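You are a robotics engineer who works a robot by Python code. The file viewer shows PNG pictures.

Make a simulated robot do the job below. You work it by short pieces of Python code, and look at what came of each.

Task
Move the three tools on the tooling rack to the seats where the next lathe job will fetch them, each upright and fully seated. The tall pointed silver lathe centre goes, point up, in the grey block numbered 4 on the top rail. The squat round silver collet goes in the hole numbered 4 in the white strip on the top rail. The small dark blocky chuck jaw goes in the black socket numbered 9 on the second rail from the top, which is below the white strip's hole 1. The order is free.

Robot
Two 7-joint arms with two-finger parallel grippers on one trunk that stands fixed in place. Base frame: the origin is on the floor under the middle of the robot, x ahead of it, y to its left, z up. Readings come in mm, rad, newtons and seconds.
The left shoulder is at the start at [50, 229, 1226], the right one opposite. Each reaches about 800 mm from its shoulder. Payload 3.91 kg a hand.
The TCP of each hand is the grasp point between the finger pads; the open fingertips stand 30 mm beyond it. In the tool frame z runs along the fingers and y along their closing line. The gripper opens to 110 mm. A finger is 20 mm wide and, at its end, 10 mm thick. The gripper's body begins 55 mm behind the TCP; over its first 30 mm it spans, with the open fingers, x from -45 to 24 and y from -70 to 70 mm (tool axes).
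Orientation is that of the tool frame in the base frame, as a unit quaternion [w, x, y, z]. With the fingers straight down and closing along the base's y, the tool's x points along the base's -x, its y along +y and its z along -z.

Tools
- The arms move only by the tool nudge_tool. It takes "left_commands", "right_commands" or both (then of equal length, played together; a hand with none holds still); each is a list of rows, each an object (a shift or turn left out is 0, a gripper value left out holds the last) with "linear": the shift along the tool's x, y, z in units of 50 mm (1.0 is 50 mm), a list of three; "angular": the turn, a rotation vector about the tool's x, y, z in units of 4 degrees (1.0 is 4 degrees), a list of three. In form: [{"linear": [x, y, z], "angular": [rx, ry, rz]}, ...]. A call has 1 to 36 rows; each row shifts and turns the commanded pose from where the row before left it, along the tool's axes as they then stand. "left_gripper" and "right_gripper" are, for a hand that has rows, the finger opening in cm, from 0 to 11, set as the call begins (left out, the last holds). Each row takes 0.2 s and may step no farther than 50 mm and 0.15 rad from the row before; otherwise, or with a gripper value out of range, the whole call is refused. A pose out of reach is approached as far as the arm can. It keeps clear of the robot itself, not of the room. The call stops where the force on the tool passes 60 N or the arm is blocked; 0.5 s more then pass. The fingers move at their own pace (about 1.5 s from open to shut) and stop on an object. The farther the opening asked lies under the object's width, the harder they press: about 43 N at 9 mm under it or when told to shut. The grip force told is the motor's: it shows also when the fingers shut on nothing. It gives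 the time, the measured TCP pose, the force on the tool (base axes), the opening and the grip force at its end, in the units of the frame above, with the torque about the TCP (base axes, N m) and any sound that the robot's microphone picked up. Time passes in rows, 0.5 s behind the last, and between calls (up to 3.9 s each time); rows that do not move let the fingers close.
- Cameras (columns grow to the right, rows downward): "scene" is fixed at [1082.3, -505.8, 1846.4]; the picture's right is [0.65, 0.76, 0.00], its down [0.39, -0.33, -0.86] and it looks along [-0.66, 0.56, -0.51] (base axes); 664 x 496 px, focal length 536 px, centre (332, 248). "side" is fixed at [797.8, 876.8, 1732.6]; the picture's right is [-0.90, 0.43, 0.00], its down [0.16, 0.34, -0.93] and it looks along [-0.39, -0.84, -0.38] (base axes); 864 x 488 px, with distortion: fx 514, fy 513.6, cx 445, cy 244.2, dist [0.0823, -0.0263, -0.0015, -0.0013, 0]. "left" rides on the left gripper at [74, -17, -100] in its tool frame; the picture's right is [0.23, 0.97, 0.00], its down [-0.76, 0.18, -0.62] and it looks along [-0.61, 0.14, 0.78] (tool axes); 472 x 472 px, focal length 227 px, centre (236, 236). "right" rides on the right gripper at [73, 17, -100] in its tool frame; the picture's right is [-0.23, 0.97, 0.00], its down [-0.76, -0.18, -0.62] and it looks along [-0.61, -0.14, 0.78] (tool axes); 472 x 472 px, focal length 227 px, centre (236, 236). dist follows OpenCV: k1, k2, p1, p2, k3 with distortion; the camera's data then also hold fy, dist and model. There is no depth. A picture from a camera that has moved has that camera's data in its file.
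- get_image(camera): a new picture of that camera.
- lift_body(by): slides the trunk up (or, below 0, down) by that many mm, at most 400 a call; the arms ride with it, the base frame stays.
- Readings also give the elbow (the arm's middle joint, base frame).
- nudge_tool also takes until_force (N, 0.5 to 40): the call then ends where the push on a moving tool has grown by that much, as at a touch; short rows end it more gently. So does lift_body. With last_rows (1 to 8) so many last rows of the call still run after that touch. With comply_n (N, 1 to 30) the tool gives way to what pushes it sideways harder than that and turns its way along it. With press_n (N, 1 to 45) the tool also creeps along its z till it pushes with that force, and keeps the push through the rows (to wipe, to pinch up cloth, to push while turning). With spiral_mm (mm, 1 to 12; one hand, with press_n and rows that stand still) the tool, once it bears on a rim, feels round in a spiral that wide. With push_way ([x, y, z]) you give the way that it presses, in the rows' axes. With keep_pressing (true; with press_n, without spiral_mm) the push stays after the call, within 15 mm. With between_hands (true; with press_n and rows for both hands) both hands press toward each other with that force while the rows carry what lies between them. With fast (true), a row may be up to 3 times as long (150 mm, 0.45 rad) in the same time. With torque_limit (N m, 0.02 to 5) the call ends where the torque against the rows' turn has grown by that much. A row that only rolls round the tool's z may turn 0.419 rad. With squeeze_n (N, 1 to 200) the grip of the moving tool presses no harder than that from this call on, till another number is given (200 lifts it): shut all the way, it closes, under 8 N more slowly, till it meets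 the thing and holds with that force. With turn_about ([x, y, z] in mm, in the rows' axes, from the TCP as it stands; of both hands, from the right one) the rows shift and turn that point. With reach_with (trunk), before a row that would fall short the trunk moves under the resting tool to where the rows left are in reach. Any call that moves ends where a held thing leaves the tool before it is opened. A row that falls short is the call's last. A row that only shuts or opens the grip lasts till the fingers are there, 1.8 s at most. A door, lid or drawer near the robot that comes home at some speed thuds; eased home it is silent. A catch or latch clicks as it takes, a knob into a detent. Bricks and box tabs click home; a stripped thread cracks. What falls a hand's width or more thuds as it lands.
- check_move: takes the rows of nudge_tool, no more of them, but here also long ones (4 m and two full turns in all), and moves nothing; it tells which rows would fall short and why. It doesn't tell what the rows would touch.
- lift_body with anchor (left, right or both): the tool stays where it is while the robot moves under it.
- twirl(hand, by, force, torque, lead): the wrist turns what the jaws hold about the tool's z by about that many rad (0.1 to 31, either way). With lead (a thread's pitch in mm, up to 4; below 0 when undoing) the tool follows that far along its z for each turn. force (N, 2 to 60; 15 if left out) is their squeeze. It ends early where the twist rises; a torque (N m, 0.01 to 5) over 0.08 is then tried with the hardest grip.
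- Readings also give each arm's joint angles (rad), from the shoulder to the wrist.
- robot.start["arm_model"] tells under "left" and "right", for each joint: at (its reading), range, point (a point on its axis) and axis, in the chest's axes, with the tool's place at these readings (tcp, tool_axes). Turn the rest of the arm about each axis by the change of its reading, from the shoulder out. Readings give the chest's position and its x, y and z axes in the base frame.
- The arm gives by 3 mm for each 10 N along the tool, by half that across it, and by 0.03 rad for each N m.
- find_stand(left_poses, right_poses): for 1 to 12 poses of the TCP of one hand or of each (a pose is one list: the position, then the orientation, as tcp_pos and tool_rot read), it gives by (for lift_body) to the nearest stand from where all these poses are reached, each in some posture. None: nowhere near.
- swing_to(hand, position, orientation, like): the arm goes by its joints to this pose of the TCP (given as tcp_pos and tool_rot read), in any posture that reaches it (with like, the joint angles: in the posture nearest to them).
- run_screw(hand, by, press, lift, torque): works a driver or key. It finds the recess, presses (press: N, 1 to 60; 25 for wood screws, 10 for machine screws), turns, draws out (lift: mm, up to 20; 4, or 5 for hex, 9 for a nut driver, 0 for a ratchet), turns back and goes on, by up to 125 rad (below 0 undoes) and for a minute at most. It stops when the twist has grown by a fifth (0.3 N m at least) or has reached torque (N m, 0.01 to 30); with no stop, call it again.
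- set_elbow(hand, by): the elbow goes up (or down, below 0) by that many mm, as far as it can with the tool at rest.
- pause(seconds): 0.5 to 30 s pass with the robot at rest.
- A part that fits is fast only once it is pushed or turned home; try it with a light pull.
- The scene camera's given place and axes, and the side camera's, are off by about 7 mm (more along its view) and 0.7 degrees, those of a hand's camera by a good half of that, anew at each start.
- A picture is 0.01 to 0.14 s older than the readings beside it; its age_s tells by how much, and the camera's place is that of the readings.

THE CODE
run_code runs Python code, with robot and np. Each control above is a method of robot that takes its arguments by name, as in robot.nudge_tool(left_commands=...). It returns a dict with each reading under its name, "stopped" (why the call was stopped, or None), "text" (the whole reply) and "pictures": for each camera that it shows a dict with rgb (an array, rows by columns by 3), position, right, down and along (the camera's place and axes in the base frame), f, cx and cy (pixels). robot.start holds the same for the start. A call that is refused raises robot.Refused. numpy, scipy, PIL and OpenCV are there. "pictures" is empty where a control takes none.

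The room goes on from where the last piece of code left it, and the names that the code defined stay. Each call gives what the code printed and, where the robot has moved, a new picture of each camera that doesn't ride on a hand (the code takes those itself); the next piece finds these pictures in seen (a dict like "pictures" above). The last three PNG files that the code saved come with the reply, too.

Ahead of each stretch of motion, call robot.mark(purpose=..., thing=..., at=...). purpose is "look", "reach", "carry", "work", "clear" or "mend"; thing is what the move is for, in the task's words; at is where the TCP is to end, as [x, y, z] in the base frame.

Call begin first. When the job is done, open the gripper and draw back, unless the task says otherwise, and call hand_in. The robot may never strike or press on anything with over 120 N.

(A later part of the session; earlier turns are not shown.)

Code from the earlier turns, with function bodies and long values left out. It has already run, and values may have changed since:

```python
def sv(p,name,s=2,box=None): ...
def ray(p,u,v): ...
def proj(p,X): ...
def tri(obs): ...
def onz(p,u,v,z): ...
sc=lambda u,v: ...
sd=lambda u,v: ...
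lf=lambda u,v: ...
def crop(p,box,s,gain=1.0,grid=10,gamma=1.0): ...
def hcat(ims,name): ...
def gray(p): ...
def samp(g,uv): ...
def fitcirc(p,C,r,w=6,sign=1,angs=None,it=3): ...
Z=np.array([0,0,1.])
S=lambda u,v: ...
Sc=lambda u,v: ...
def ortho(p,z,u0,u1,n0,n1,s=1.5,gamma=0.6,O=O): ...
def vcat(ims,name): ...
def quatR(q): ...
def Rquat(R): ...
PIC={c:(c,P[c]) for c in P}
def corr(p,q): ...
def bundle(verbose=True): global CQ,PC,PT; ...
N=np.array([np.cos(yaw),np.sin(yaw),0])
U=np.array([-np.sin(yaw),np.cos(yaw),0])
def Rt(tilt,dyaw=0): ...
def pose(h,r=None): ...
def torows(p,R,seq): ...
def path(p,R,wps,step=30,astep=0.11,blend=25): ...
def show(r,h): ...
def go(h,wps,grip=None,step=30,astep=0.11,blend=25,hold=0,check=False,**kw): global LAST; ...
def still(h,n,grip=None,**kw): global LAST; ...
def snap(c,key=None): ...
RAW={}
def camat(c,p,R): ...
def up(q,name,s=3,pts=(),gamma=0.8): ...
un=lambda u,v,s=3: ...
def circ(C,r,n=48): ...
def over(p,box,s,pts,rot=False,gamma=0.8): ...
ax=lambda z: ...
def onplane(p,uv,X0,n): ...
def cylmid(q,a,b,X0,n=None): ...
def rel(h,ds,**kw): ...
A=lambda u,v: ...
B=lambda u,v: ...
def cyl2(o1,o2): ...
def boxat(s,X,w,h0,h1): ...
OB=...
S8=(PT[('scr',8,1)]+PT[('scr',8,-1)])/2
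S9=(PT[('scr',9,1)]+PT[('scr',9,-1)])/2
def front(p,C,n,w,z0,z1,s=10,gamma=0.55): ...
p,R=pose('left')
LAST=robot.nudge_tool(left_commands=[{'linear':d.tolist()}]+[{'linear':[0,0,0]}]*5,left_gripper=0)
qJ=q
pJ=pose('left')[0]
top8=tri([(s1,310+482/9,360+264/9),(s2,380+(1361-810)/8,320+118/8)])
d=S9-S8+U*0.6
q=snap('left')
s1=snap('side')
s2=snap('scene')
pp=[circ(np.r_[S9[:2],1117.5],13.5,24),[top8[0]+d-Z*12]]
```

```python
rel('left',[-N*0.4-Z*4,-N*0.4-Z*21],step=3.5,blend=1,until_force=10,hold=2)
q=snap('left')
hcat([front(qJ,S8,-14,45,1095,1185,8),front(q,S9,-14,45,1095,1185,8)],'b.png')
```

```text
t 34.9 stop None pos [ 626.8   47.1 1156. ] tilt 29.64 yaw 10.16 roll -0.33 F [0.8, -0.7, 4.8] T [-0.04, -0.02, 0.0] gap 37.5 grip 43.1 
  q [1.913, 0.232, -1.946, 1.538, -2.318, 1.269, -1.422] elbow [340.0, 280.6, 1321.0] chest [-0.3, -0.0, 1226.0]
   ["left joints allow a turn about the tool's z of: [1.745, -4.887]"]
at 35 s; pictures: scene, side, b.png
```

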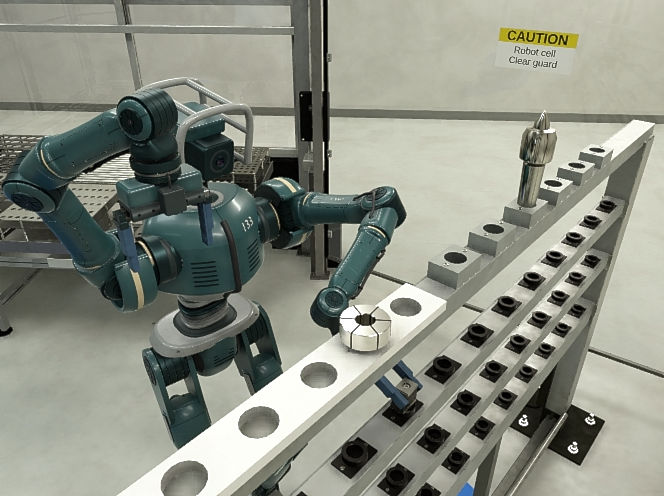

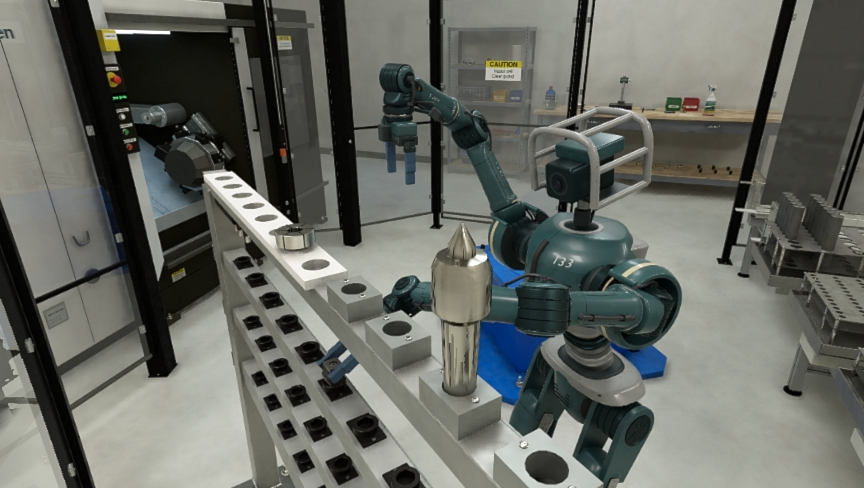

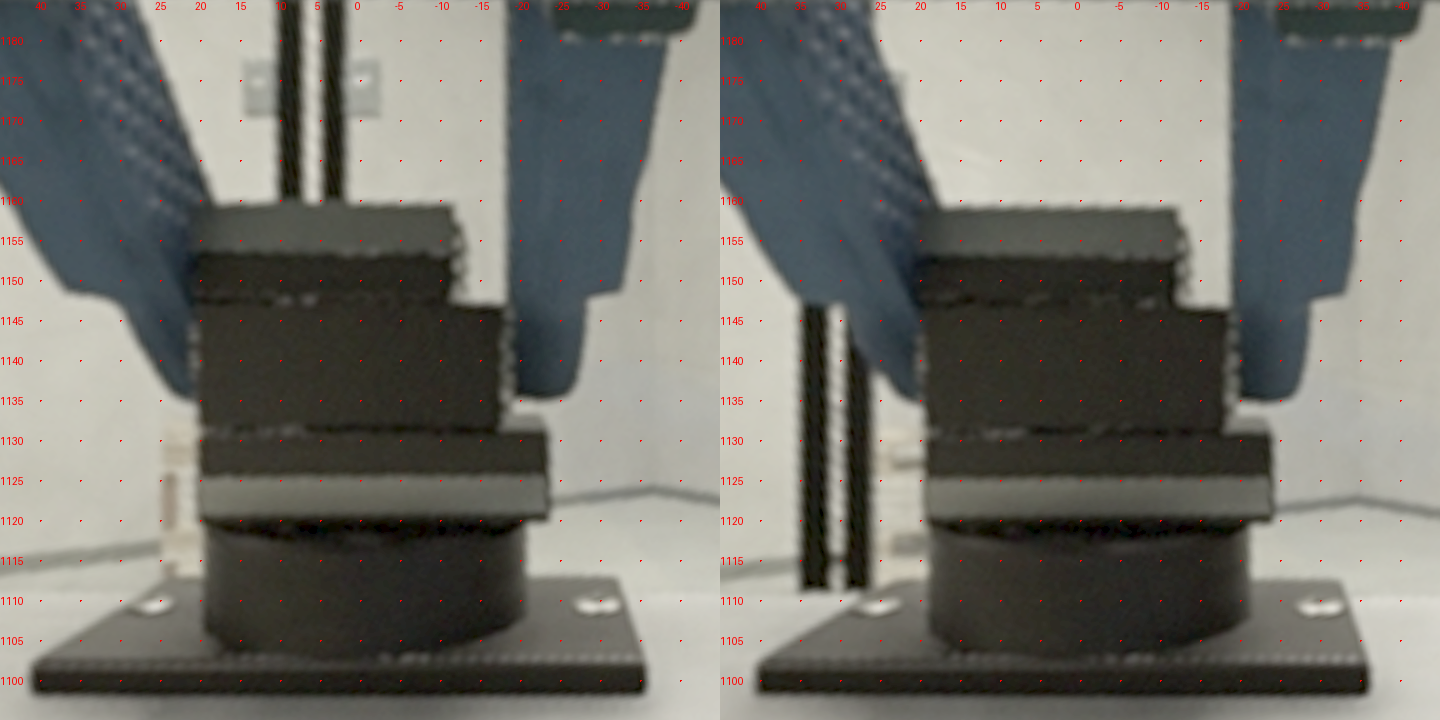

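```python
p,R=pose('left');e=p-N*165+U*110+Z*60
robot.mark(purpose='clear',thing='chuck jaw',at=e.tolist())
still('left',2,grip=7)
if LAST['left_finger_gap']>60:
    p,R=pose('left')
    go('left',[(p-R[:,2]*95,R),(e,R)],step=30,blend=25)
    RK=Rt(30);K0=PT[('collet',)].copy();H4=PT[('h',4)].copy();K=np.r_[K0[:2],1381]-N*9
    robot.mark(purpose='reach',thing='collet',at=K.tolist())
    go('right',[(K-N*125+Z*60-U*22,Rt(37))],step=32,hold=1)
    q=snap('right','R1');up(q,'a.png',3,pts=np.vstack([v for k,v in PT.items() if k[0] in('h','collet')]+[circ(K0-Z*3,36)]))
    up(snap('left'),'b.png',2,gamma=0.6)
```

```text
t 36.8 stop None pos [ 627.    47.2 1156.1] tilt 29.64 yaw 10.31 roll -0.29 F [-0.1, 0.8, 0.0] T [0.01, -0.01, 0.01] gap 69.7 grip 0.0 
  q [1.915, 0.23, -1.946, 1.538, -2.314, 1.269, -1.426] elbow [338.4, 283.3, 1322.4] chest [-0.0, 0.1, 1225.9]
   ["left joints allow a turn about the tool's z of: [1.745, -4.887]"]
t 39.2 stop None pos [ 446.8  132.6 1214.9] tilt 30.12 yaw 10.23 roll 0.06 F [-0.5, 0.8, 0.1] T [-0.03, 0.02, 0.03] gap 69.7 grip 0.0 
  q [2.183, 0.632, -1.838, 2.32, -2.149, 1.6, -1.279] elbow [263.9, 394.5, 1372.1] chest [-0.0, 0.1, 1225.9]
   ["left joints allow a turn about the tool's z of: [2.094, -4.538]"]
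t 41.8 stop None pos [ 528.8 -121.  1440.8] tilt 37.13 yaw 8.16 roll -0.08 F [0.0, 0.1, 0.1] T [-0.01, 0.01, 0.0] gap 110.1 grip 0.1 
  q [2.611, 0.51, -1.95, 1.496, -1.363, 1.173, -2.309] elbow [196.3, -364.7, 1463.2] chest [-0.0, 0.1, 1226.4]
   ["right joints allow a turn about the tool's z of: [5.585, -0.698]"]
at 42 s; pictures: scene, side, a.png, b.png
```

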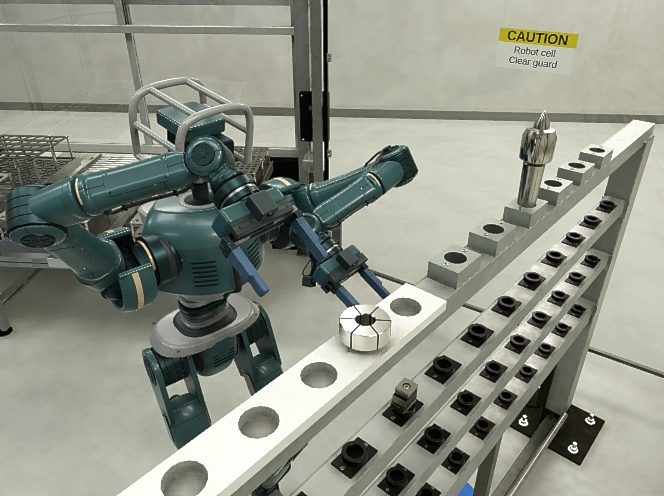

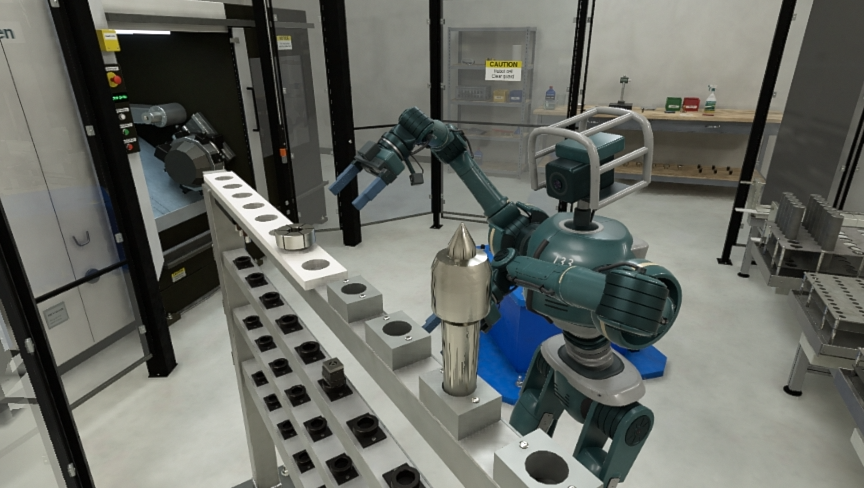

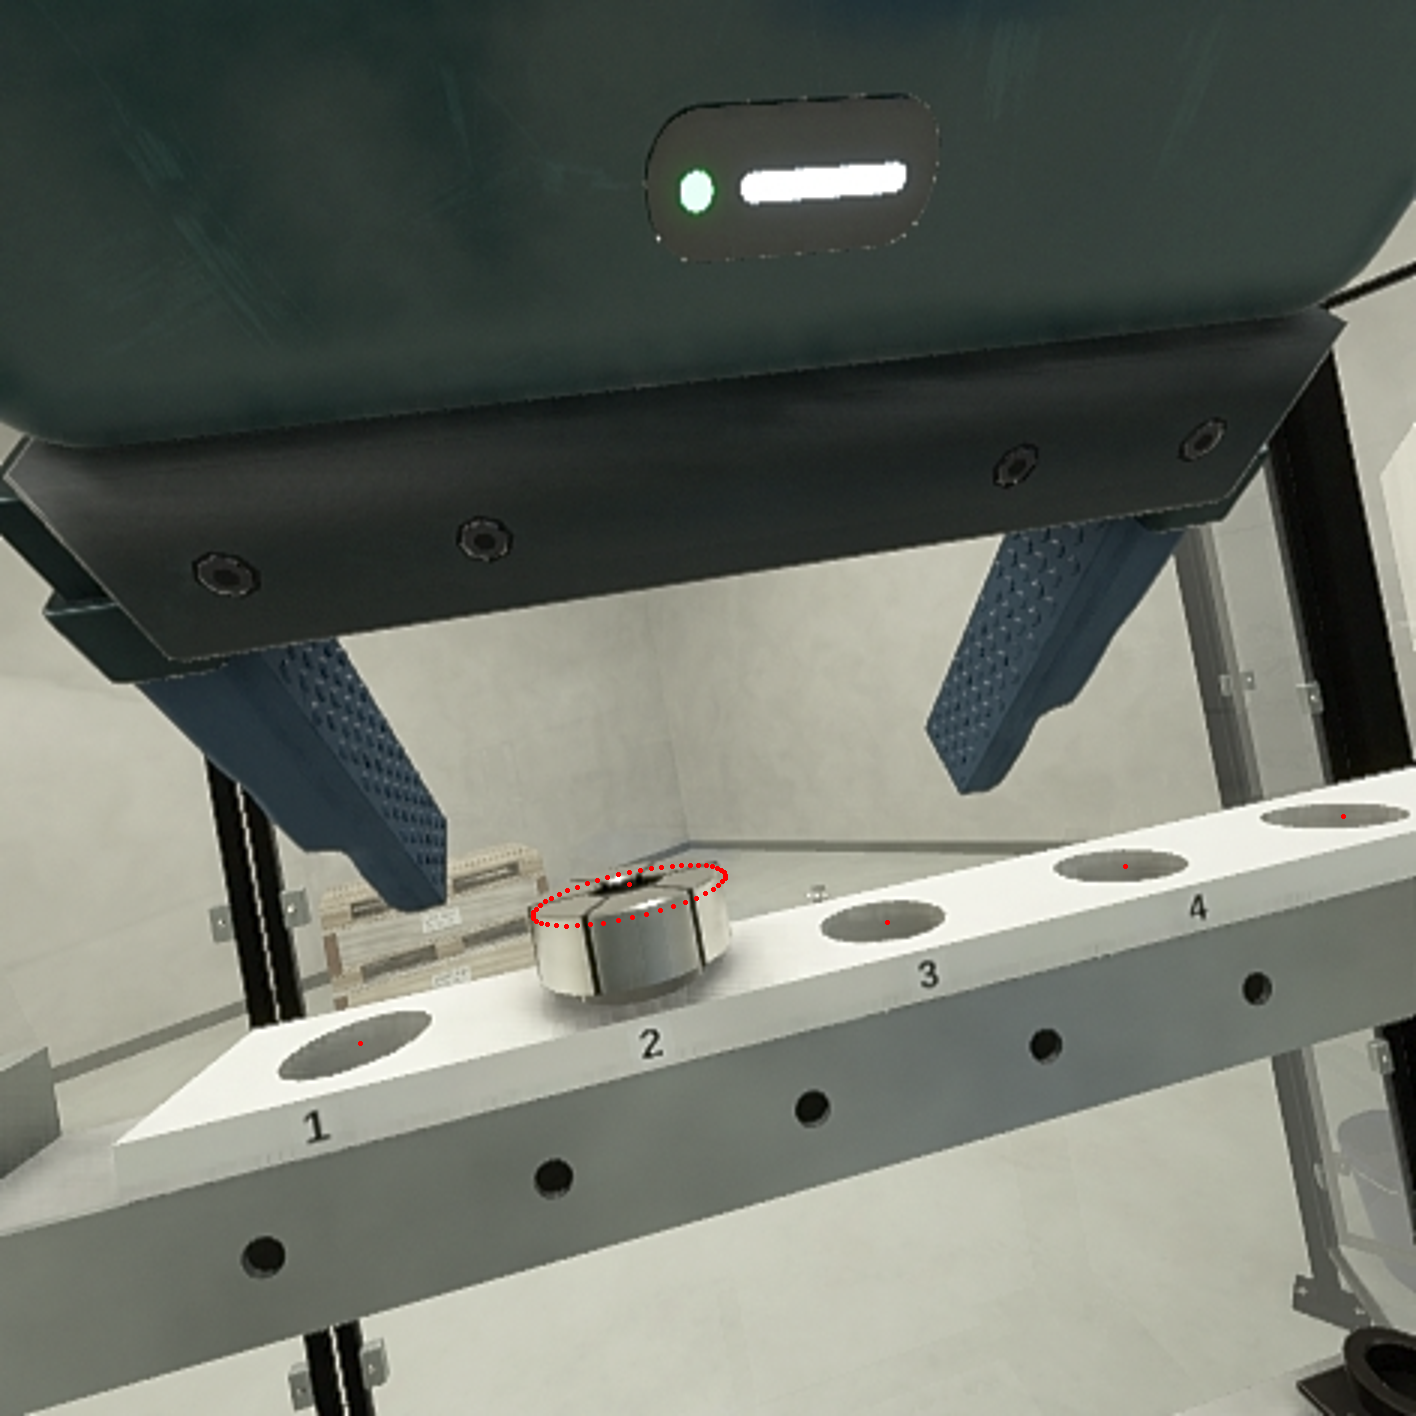

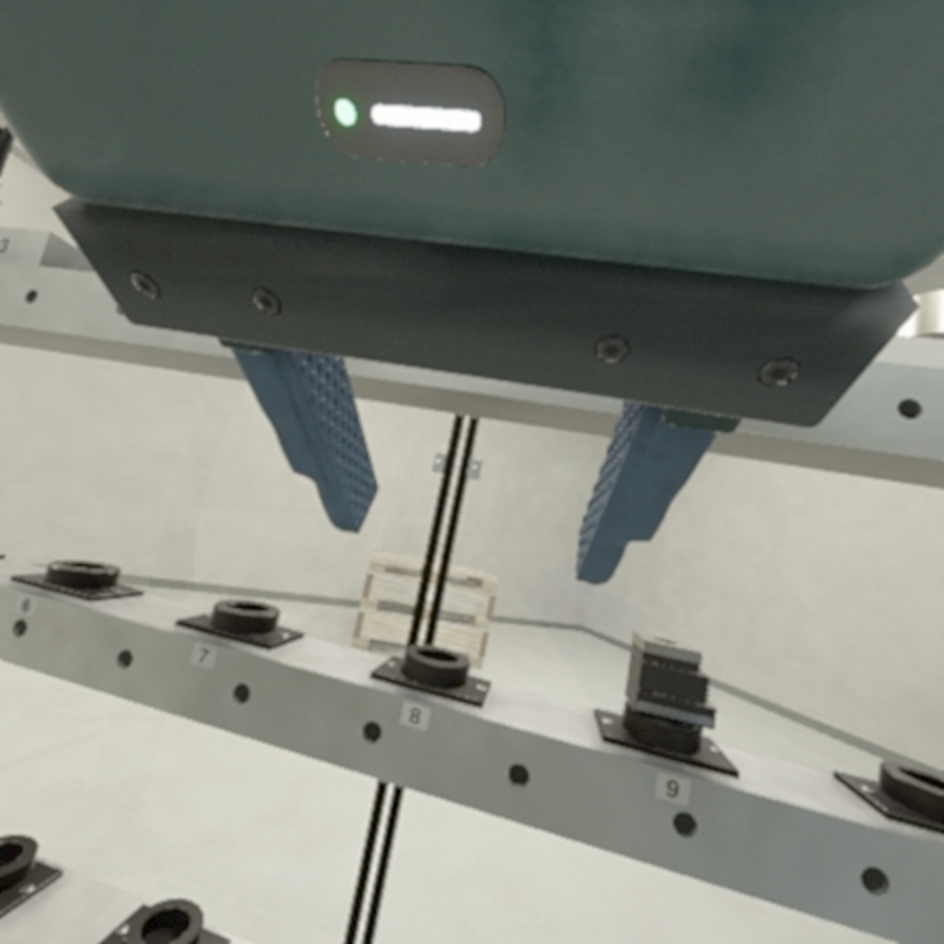

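```python
PIC['R1']=RAW['R1']
for k in (1,3,4):
    f=('h',k);C,r,e=fitcirc(q,PT[f],24.1,w=7);print(f,C-PT[f],r,e);OB.append(('R1',f,proj(q,C),0.3))
OB.append(('R1',('collet',),un(627,884),0.5))
bundle(False);q=PC['R1'];print(CQ['right'])
for f in [('h',1),('h',3),('h',4),('collet',)]:print(f,PT[f],[(k,(proj(PC[k],PT[f])-uv).round(1).tolist()) for k,ff,uv,_ in OB if ff==f])
K0=PT[('collet',)].copy();H4=PT[('h',4)].copy()
p,R=pose('right')
for uv in [(447,905),(447,820),(961,795),(925,730)]:
    print(R.T@(onplane(q,un(*uv),p+R[:,2]*30,R[:,2])-p))
print(cylmid(q,un(531,930),un(727,895),K0))
hcat([front(q,K0,0,55,1325,1405,8,1.0),front(q,K0,-37,55,1325,1405,8,1.0)],'a.png')
```

```text
('h', 1) [0.92 1.14 0.  ] 24.011727192668307 0.4964397016394217
('h', 3) [3.44 1.27 0.  ] 24.191453765197537 0.5105317542852842
('h', 4) [3.75 0.76 0.  ] 24.320051896761814 0.6318360901834097
[-1.28  1.36 -3.   -0.   -0.   -0.  ]
('h', 1) [ 645.54   19.54 1353.24] [('scene', [-0.2, -0.1]), ('side', [0.3, -0.1]), ('L1', [0.1, -0.1]), ('R1', [-0.0, 0.1])]
('h', 3) [ 672.75 -176.64 1353.27] [('scene', [-0.1, -0.2]), ('R1', [-0.1, -0.1])]
('h', 4) [ 687.59 -281.   1353.3 ] [('scene', [-0.0, 0.0]), ('side', [0.3, 0.0]), ('R1', [-0.0, -0.0])]
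('collet',) [ 659.62  -81.92 1388.34] [('scene', [-0.1, 0.1]), ('side', [-0.1, 0.1]), ('R1', [0.1, 0.1])]
[ 7.51 54.27 30.  ]
[-12.5   54.38  30.  ]
[  7.2  -58.87  30.  ]
[-11.72 -58.68  30.  ]
(array([ 659.6 ,  -81.74, 1377.58]), np.float64(73.25749928021591))
at 42 s; pictures: a.png
```

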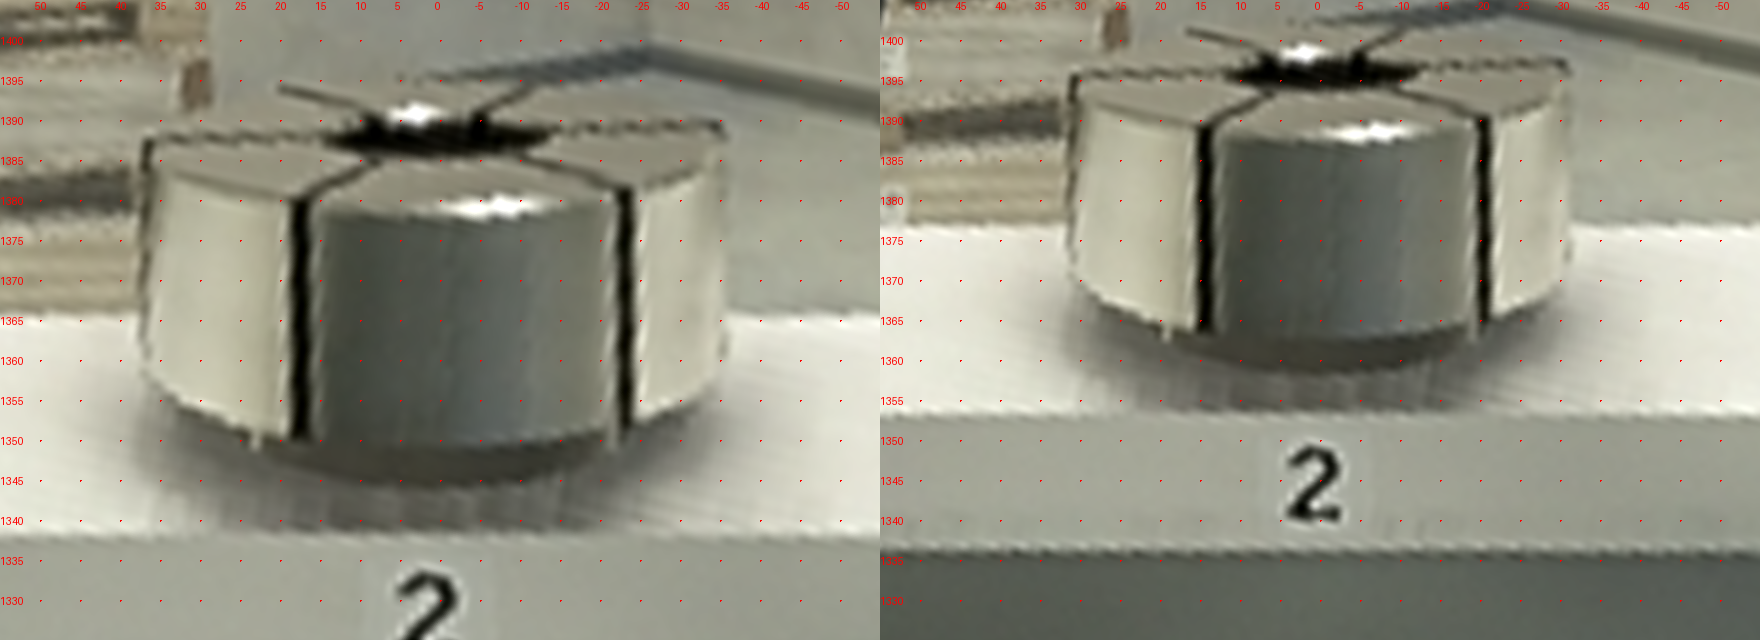

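```python
K=np.r_[K0[:2],1381.5]-N*9+U*1.2
robot.mark(purpose='reach',thing='collet',at=K.tolist())
go('right',[(K-RK[:,2]*65,Rt(32)),(K,RK)],step=22,blend=20,hold=1)
q=snap('right');p,R=pose('right')
hcat([front(q,K0,0,70,1325,1415,8,1.0)],'a.png')
s1=snap('side');s2=snap('scene')
hcat([crop(s1,(255,190,345,280),8),crop(s2,(305,260,415,370),7)],'c.png')
print((q['position']-K0)@np.stack([N,U,Z],1))
```

```text
t 43.8 stop None pos [ 651.1  -81.5 1384.6] tilt 29.98 yaw 7.96 roll 0.03 F [0.1, -1.2, -1.8] T [0.02, 0.03, 0.0] gap 110.1 grip 0.1 
  q [2.356, 0.307, -2.03, 1.236, -1.569, 0.887, -2.25] elbow [271.0, -304.4, 1433.6] chest [0.1, 0.1, 1226.3]
   ["right joints allow a turn about the tool's z of: [5.236, -0.698]"]
[-134.48   17.13  -18.88]
at 44 s; pictures: scene, side, a.png, c.png
```

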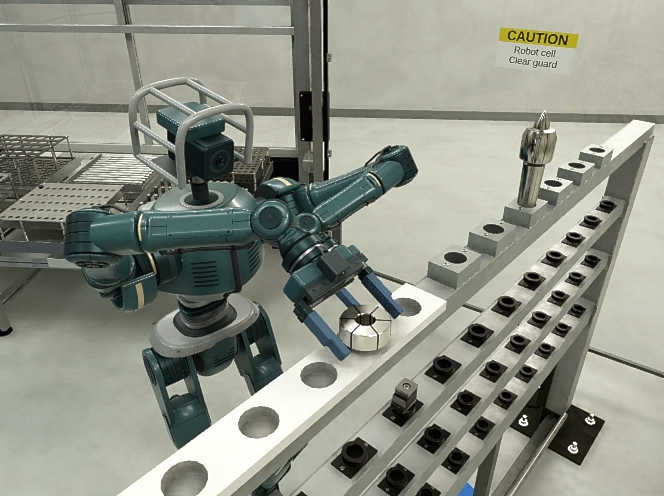

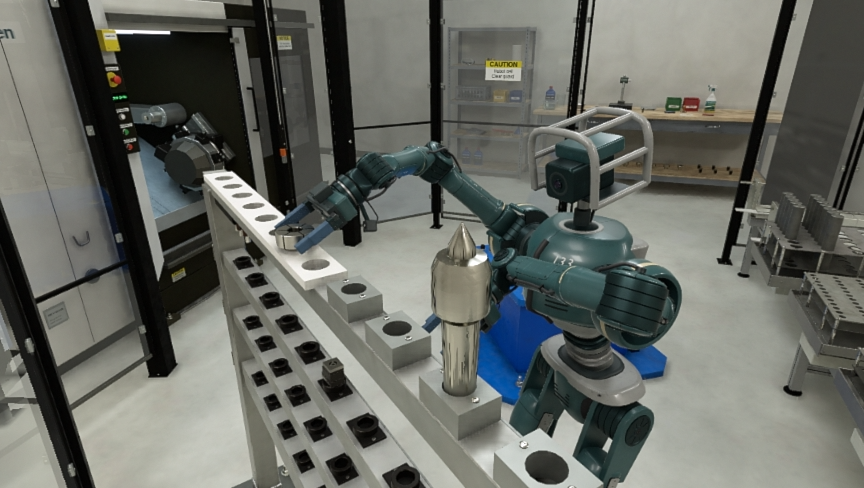

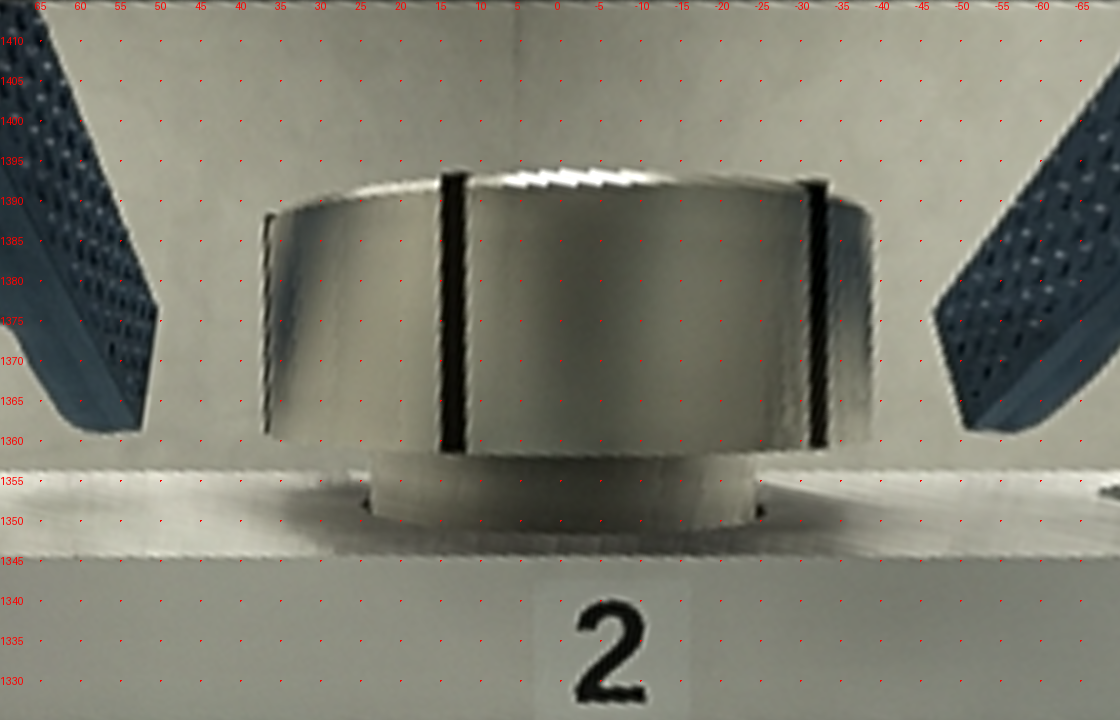

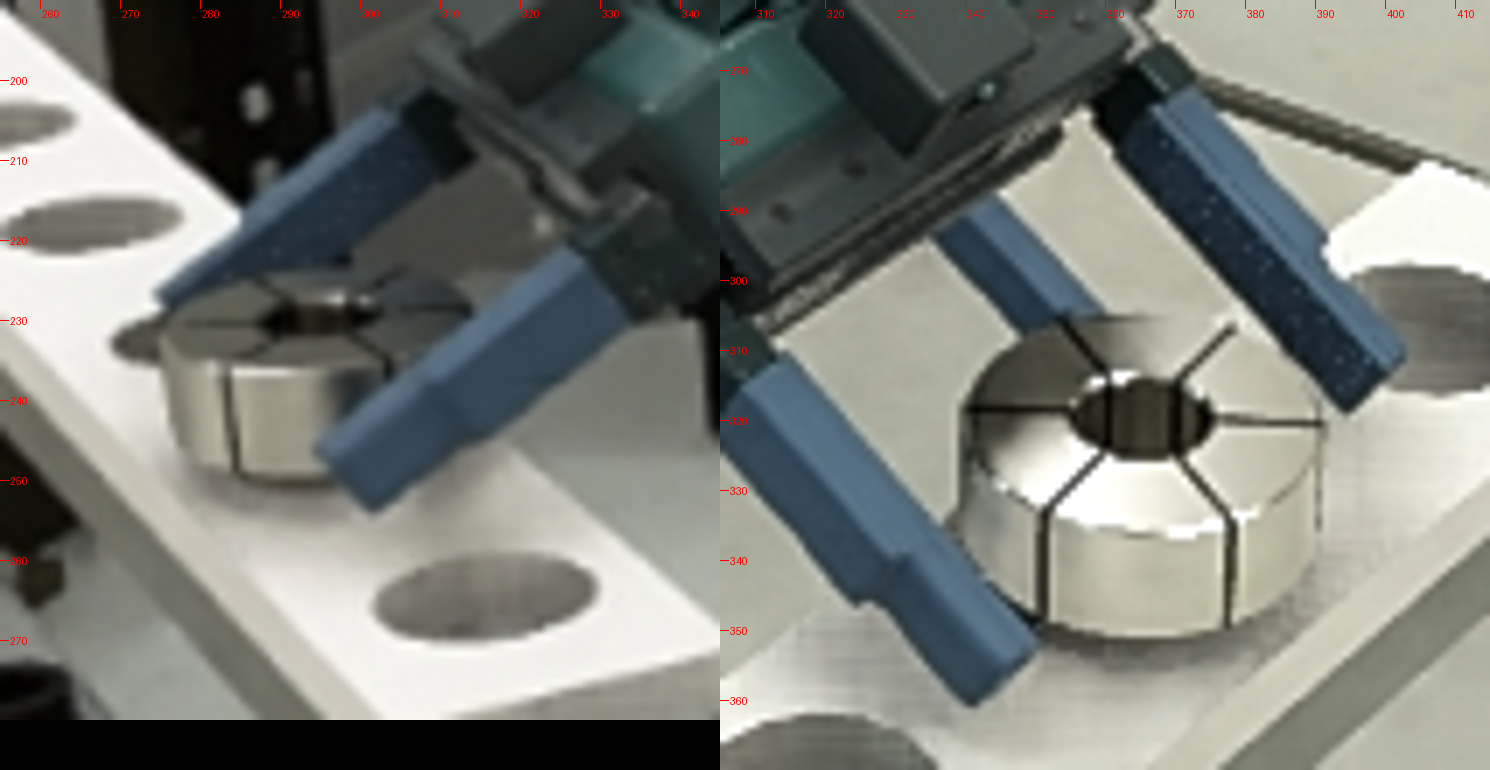

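```python
p,R=pose('right');d=R.T@(0.8*U-3*Z)/50
LAST=robot.nudge_tool(right_commands=[{'linear':d.tolist()}]+[{'linear':[0,0,0]}]*5,right_gripper=0);show(LAST,'right');GK=LAST
qK=snap('right')
if 68<LAST['right_finger_gap']<76 and np.linalg.norm(LAST['right_wrist_force'])<8:
    pK=pose('right')[0]
    robot.mark(purpose='carry',thing='collet',at=(pK+np.r_[(H4-K0)[:2],0]).tolist())
    rel('right',[[0,0,38]],step=9,hold=2)
q=snap('right');qK2=q
hcat([front(qK,K0,0,55,1325,1440,7,1.0),front(q,K0,0,55,1325,1440,7,1.0)],'a.png')
s1=snap('side');s2=snap('scene')
hcat([crop(s1,(255,180,345,270),8),crop(s2,(315,255,415,365),7)],'c.png')
```

```text
t 45.1 stop None pos [ 651.1  -82.5 1380.6] tilt 29.83 yaw 8.17 roll -0.09 F [-1.2, -1.2, 0.2] T [-0.05, -0.1, 0.02] gap 71.0 grip 42.8 
  q [2.354, 0.311, -2.032, 1.246, -1.576, 0.881, -2.241] elbow [268.8, -305.5, 1428.6] chest [-0.0, 0.1, 1226.2]
   ["right joints allow a turn about the tool's z of: [5.236, -0.698]"]
t 47.6 stop None pos [ 652.1  -83.1 1417.2] tilt 30.24 yaw 7.97 roll 0.05 F [-0.1, -0.4, -8.8] T [0.0, 0.02, 0.01] gap 71.0 grip 43.0 
  q [2.363, 0.278, -1.976, 1.121, -1.501, 0.951, -2.363] elbow [268.8, -295.5, 1436.2] chest [1.5, -0.1, 1226.4]
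   ["right joints allow a turn about the tool's z of: [5.585, -0.524]"]
at 48 s; pictures: scene, side, a.png, c.png
```

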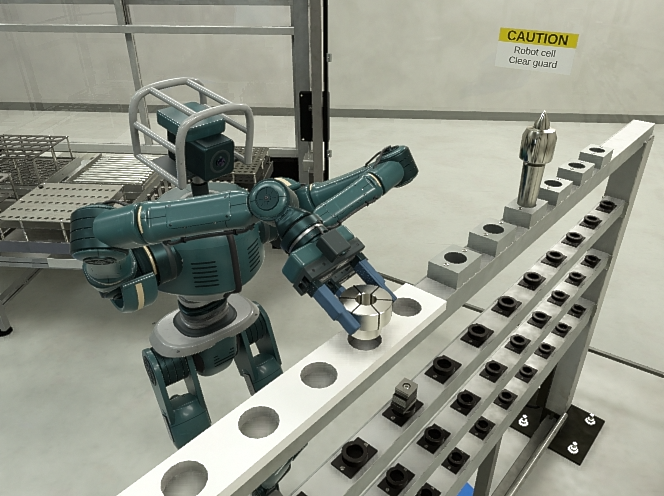

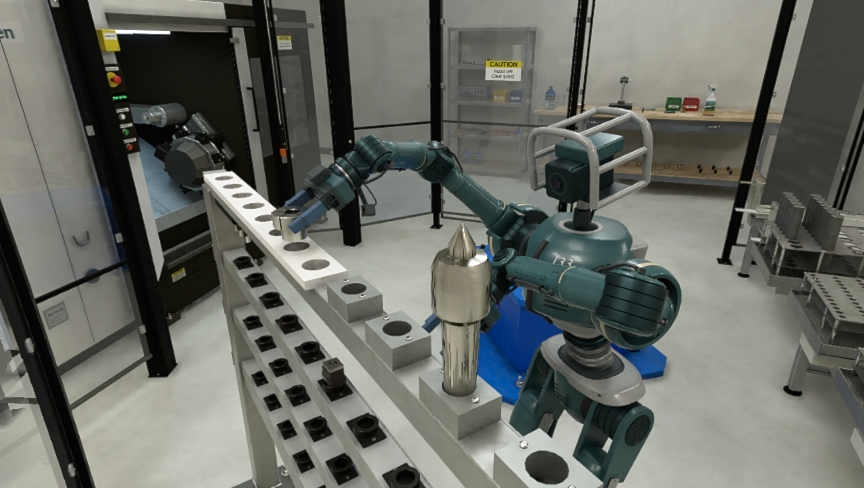

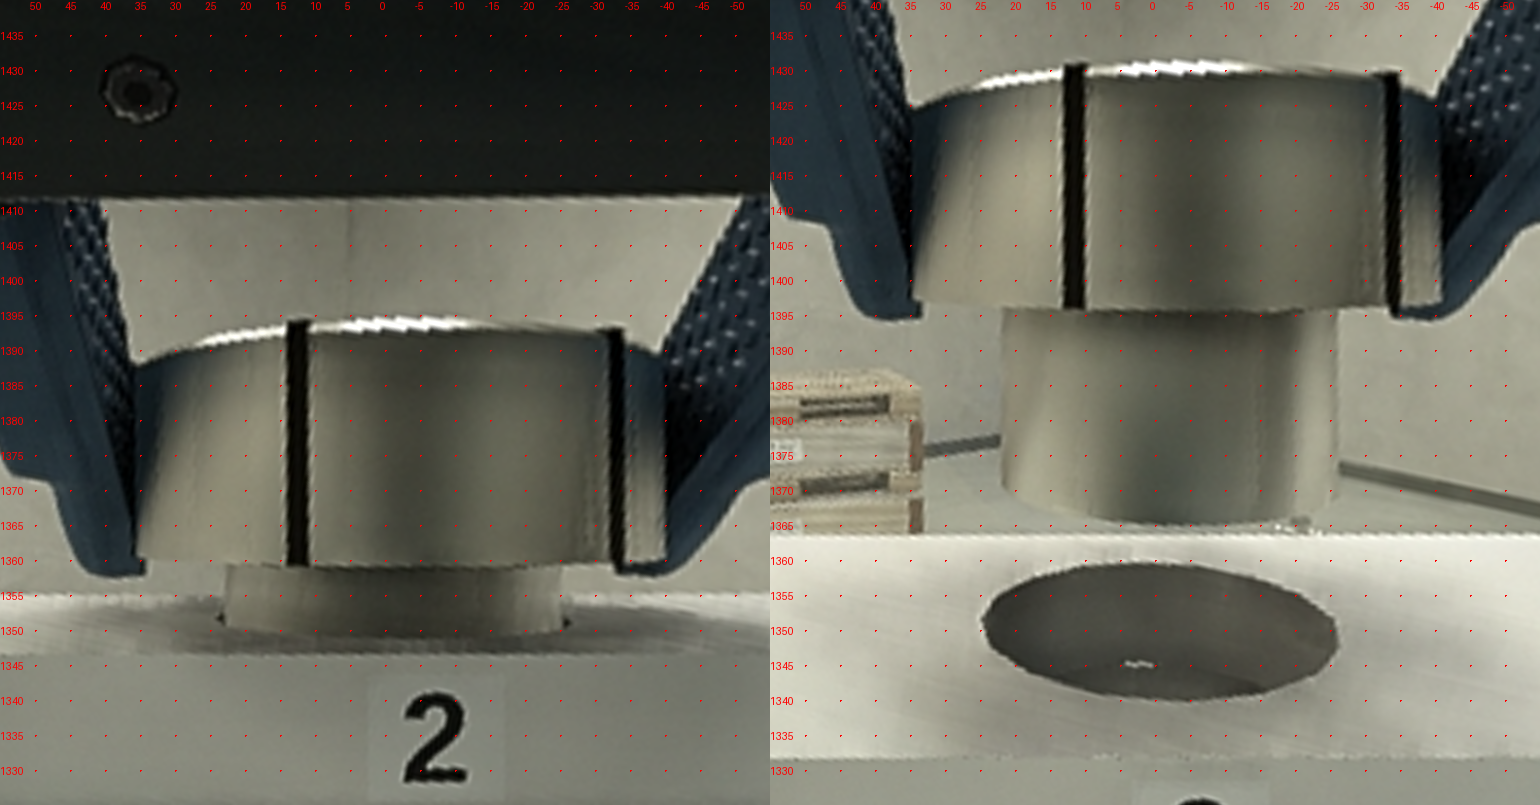

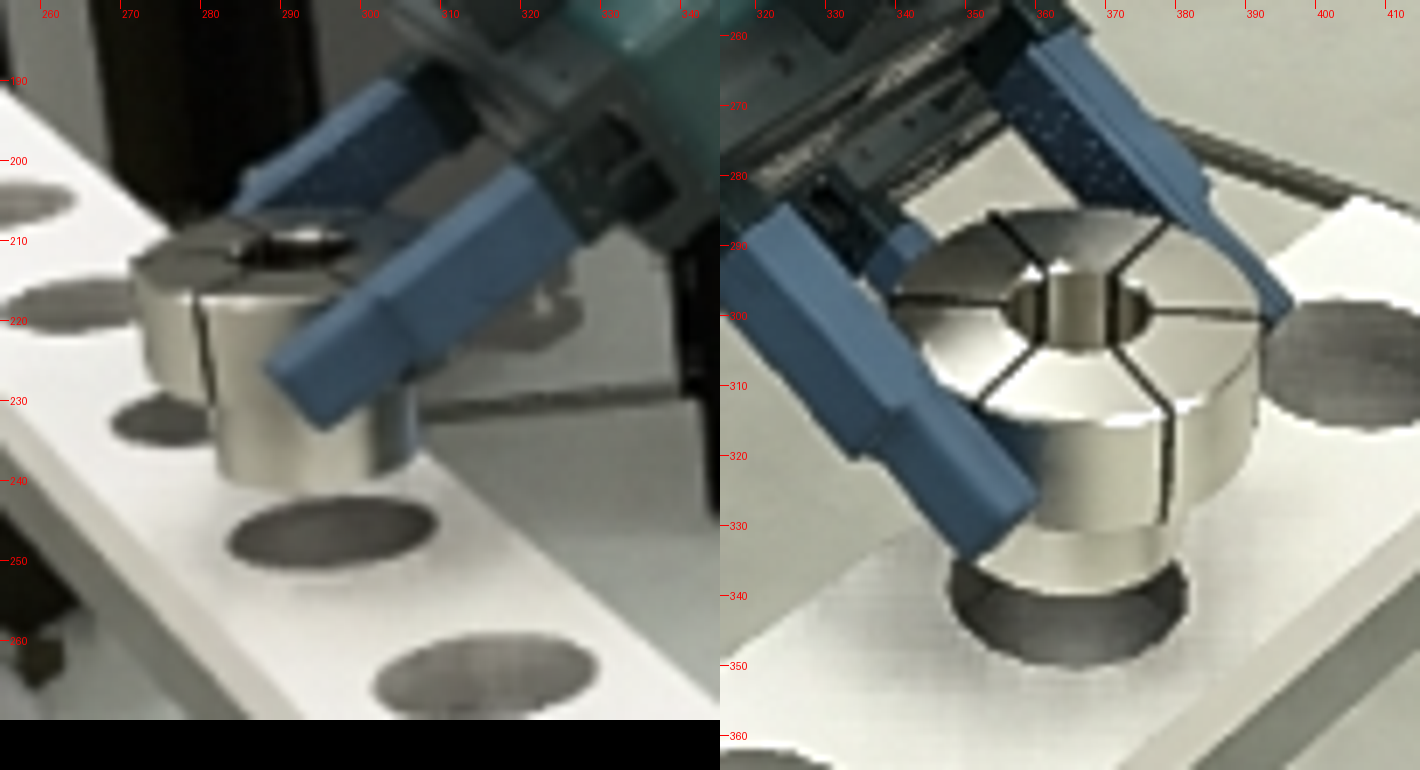

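```python
h2=[fitcirc(s1,np.r_[K0[:2],1353.3],24.1,w=7),fitcirc(s2,np.r_[K0[:2],1353.3],24.1,w=5,angs=np.linspace(-2.5,0.9,40))];print(h2)
print('h4',fitcirc(s2,H4,24.1,w=5),fitcirc(PC['side'],H4,24.1,w=7))
top=tri([(s1,255+297/8,180+246/8),(s2,315+(1077-720)/7,255+306/7)]);print(top,top[0]-K0)
H2=tri([(s1,*proj(s1,h2[0][0])),(s2,*proj(s2,h2[1][0]))])[0];print('H2',H2)
d=H4-top[0];d[2]=0
d2=H4-H2+U*1.45;print(d@N,d@U,d2@N,d2@U)
d=N*(d@N)+U*((d@U+d2@U)/2)
rel('right',[d,d-Z*14],step=22,blend=14,check=True)
rel('right',[d,d-Z*14],step=22,blend=14,hold=2)
q=snap('right')
hcat([front(q,H4,0,55,1325,1425,9,1.0)],'a.png')
s1=snap('side');s2=snap('scene')
pp=[circ(H4,24.1),circ(np.r_[H4[:2],top[0][2]-14.5],35.5),[np.r_[H4[:2],top[0][2]-14]],circ(H4+Z*6,23.2)]
b1=boxat(s1,H4,30,40,20);b2=boxat(s2,H4,50,70,30);print(b1,b2)
hcat([over(s1,b1,13,pp),over(s2,b2,8,pp)],'c.png')
```

```text
[(array([ 660.25,  -81.83, 1353.3 ]), np.float64(24.225241686545413), np.float64(0.40138944792481984)), (array([ 659.92,  -81.53, 1353.3 ]), np.float64(24.38974875160604), np.float64(0.32644337689960046))]
h4 (array([ 687.52, -280.93, 1353.3 ]), np.float64(24.341380644335658), np.float64(0.291607058070816)) (array([ 688.19, -281.4 , 1353.3 ]), np.float64(23.833935519733558), np.float64(0.9998352863830707))
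(array([ 660.16,  -83.15, 1425.65]), [0.4, 0.4]) [ 0.54 -1.24 37.31]
H2 [ 660.18  -81.69 1353.43]
-1.0331829021193593 -199.73259942123556 -1.258121813273361 -199.73097036859411
12 every row is in reach
t 51.0 stop None pos [ 679.6 -280.9 1404. ] tilt 30.14 yaw 8.22 roll 0.03 F [-0.1, -0.7, -9.3] T [-0.04, 0.11, 0.01] gap 71.0 grip 42.7 
  q [2.288, 0.628, -1.944, 1.063, -1.398, 0.899, -2.82] elbow [253.1, -393.9, 1395.5] chest [1.5, -0.3, 1226.1]
   ["right joints allow a turn about the tool's z of: [5.934, -0.175]"]
(np.int64(237), np.int64(178), np.int64(297), np.int64(238)) (np.int64(209), np.int64(352), np.int64(309), np.int64(452))
at 51 s; pictures: scene, side, a.png, c.png
```

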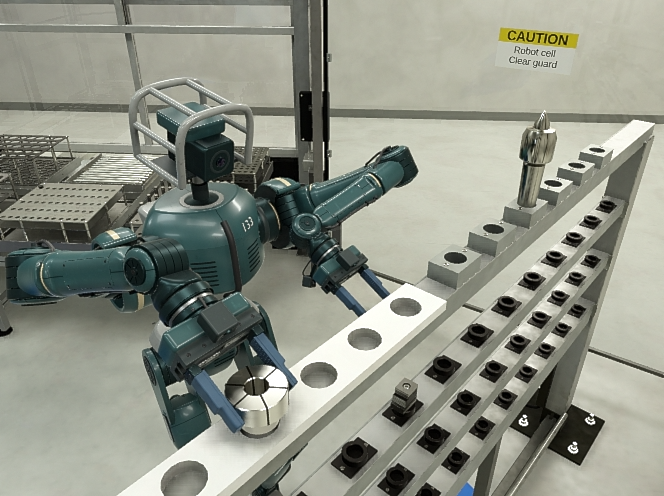

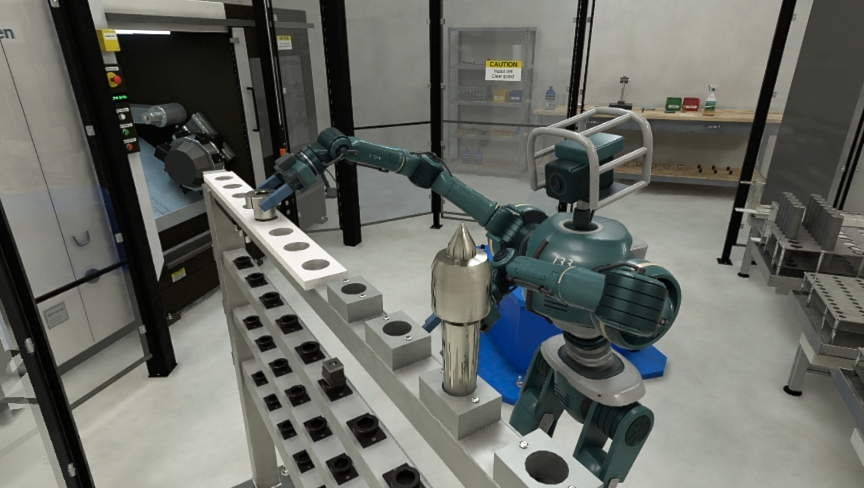

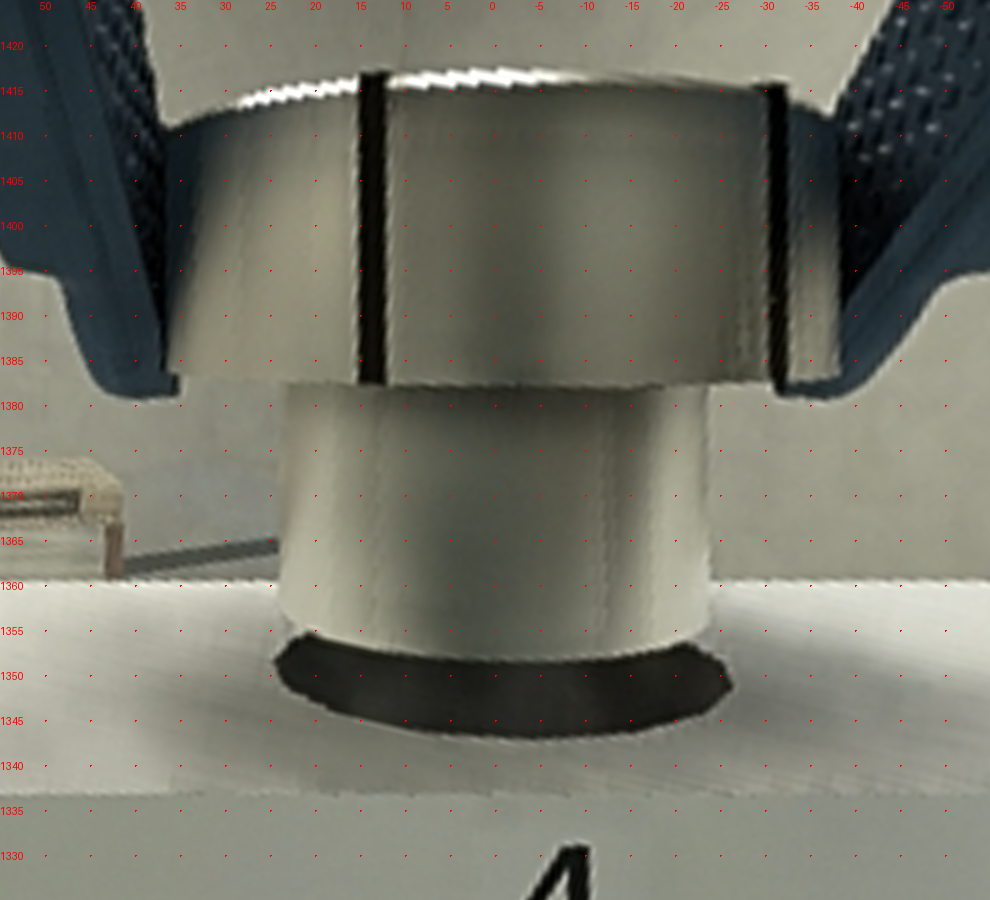

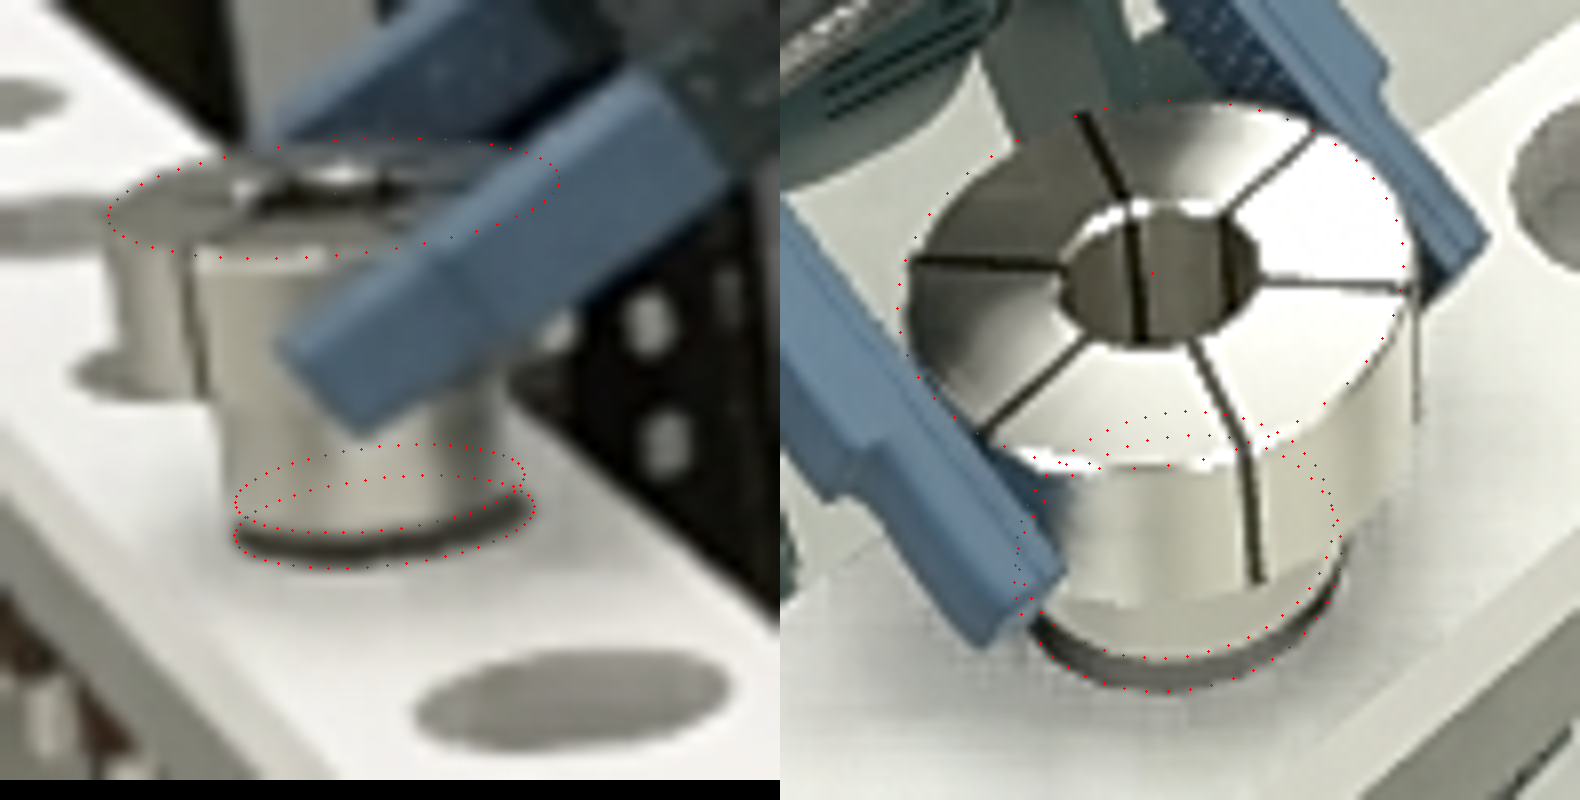

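```python
c=-N*0.7-U*0.95
rel('right',[c-Z*2.5,c-Z*28],step=3.5,blend=1,until_force=14,hold=2)
q=snap('right')
hcat([front(qK,K0,0,55,1325,1415,7,1.0),front(q,H4,0,55,1325,1415,7,1.0)],'a.png')
```

```text
t 53.6 stop None pos [ 679.3 -280.7 1380.5] tilt 29.83 yaw 8.17 roll -0.09 F [3.1, 1.7, 3.3] T [-0.08, 0.08, 0.0] gap 71.0 grip 42.6 
  q [2.272, 0.675, -1.965, 1.152, -1.45, 0.848, -2.763] elbow [248.6, -409.7, 1381.6] chest [1.1, 1.4, 1225.4]
   ["right joints allow a turn about the tool's z of: [5.934, -0.175]"]
at 54 s; pictures: scene, side, a.png
```

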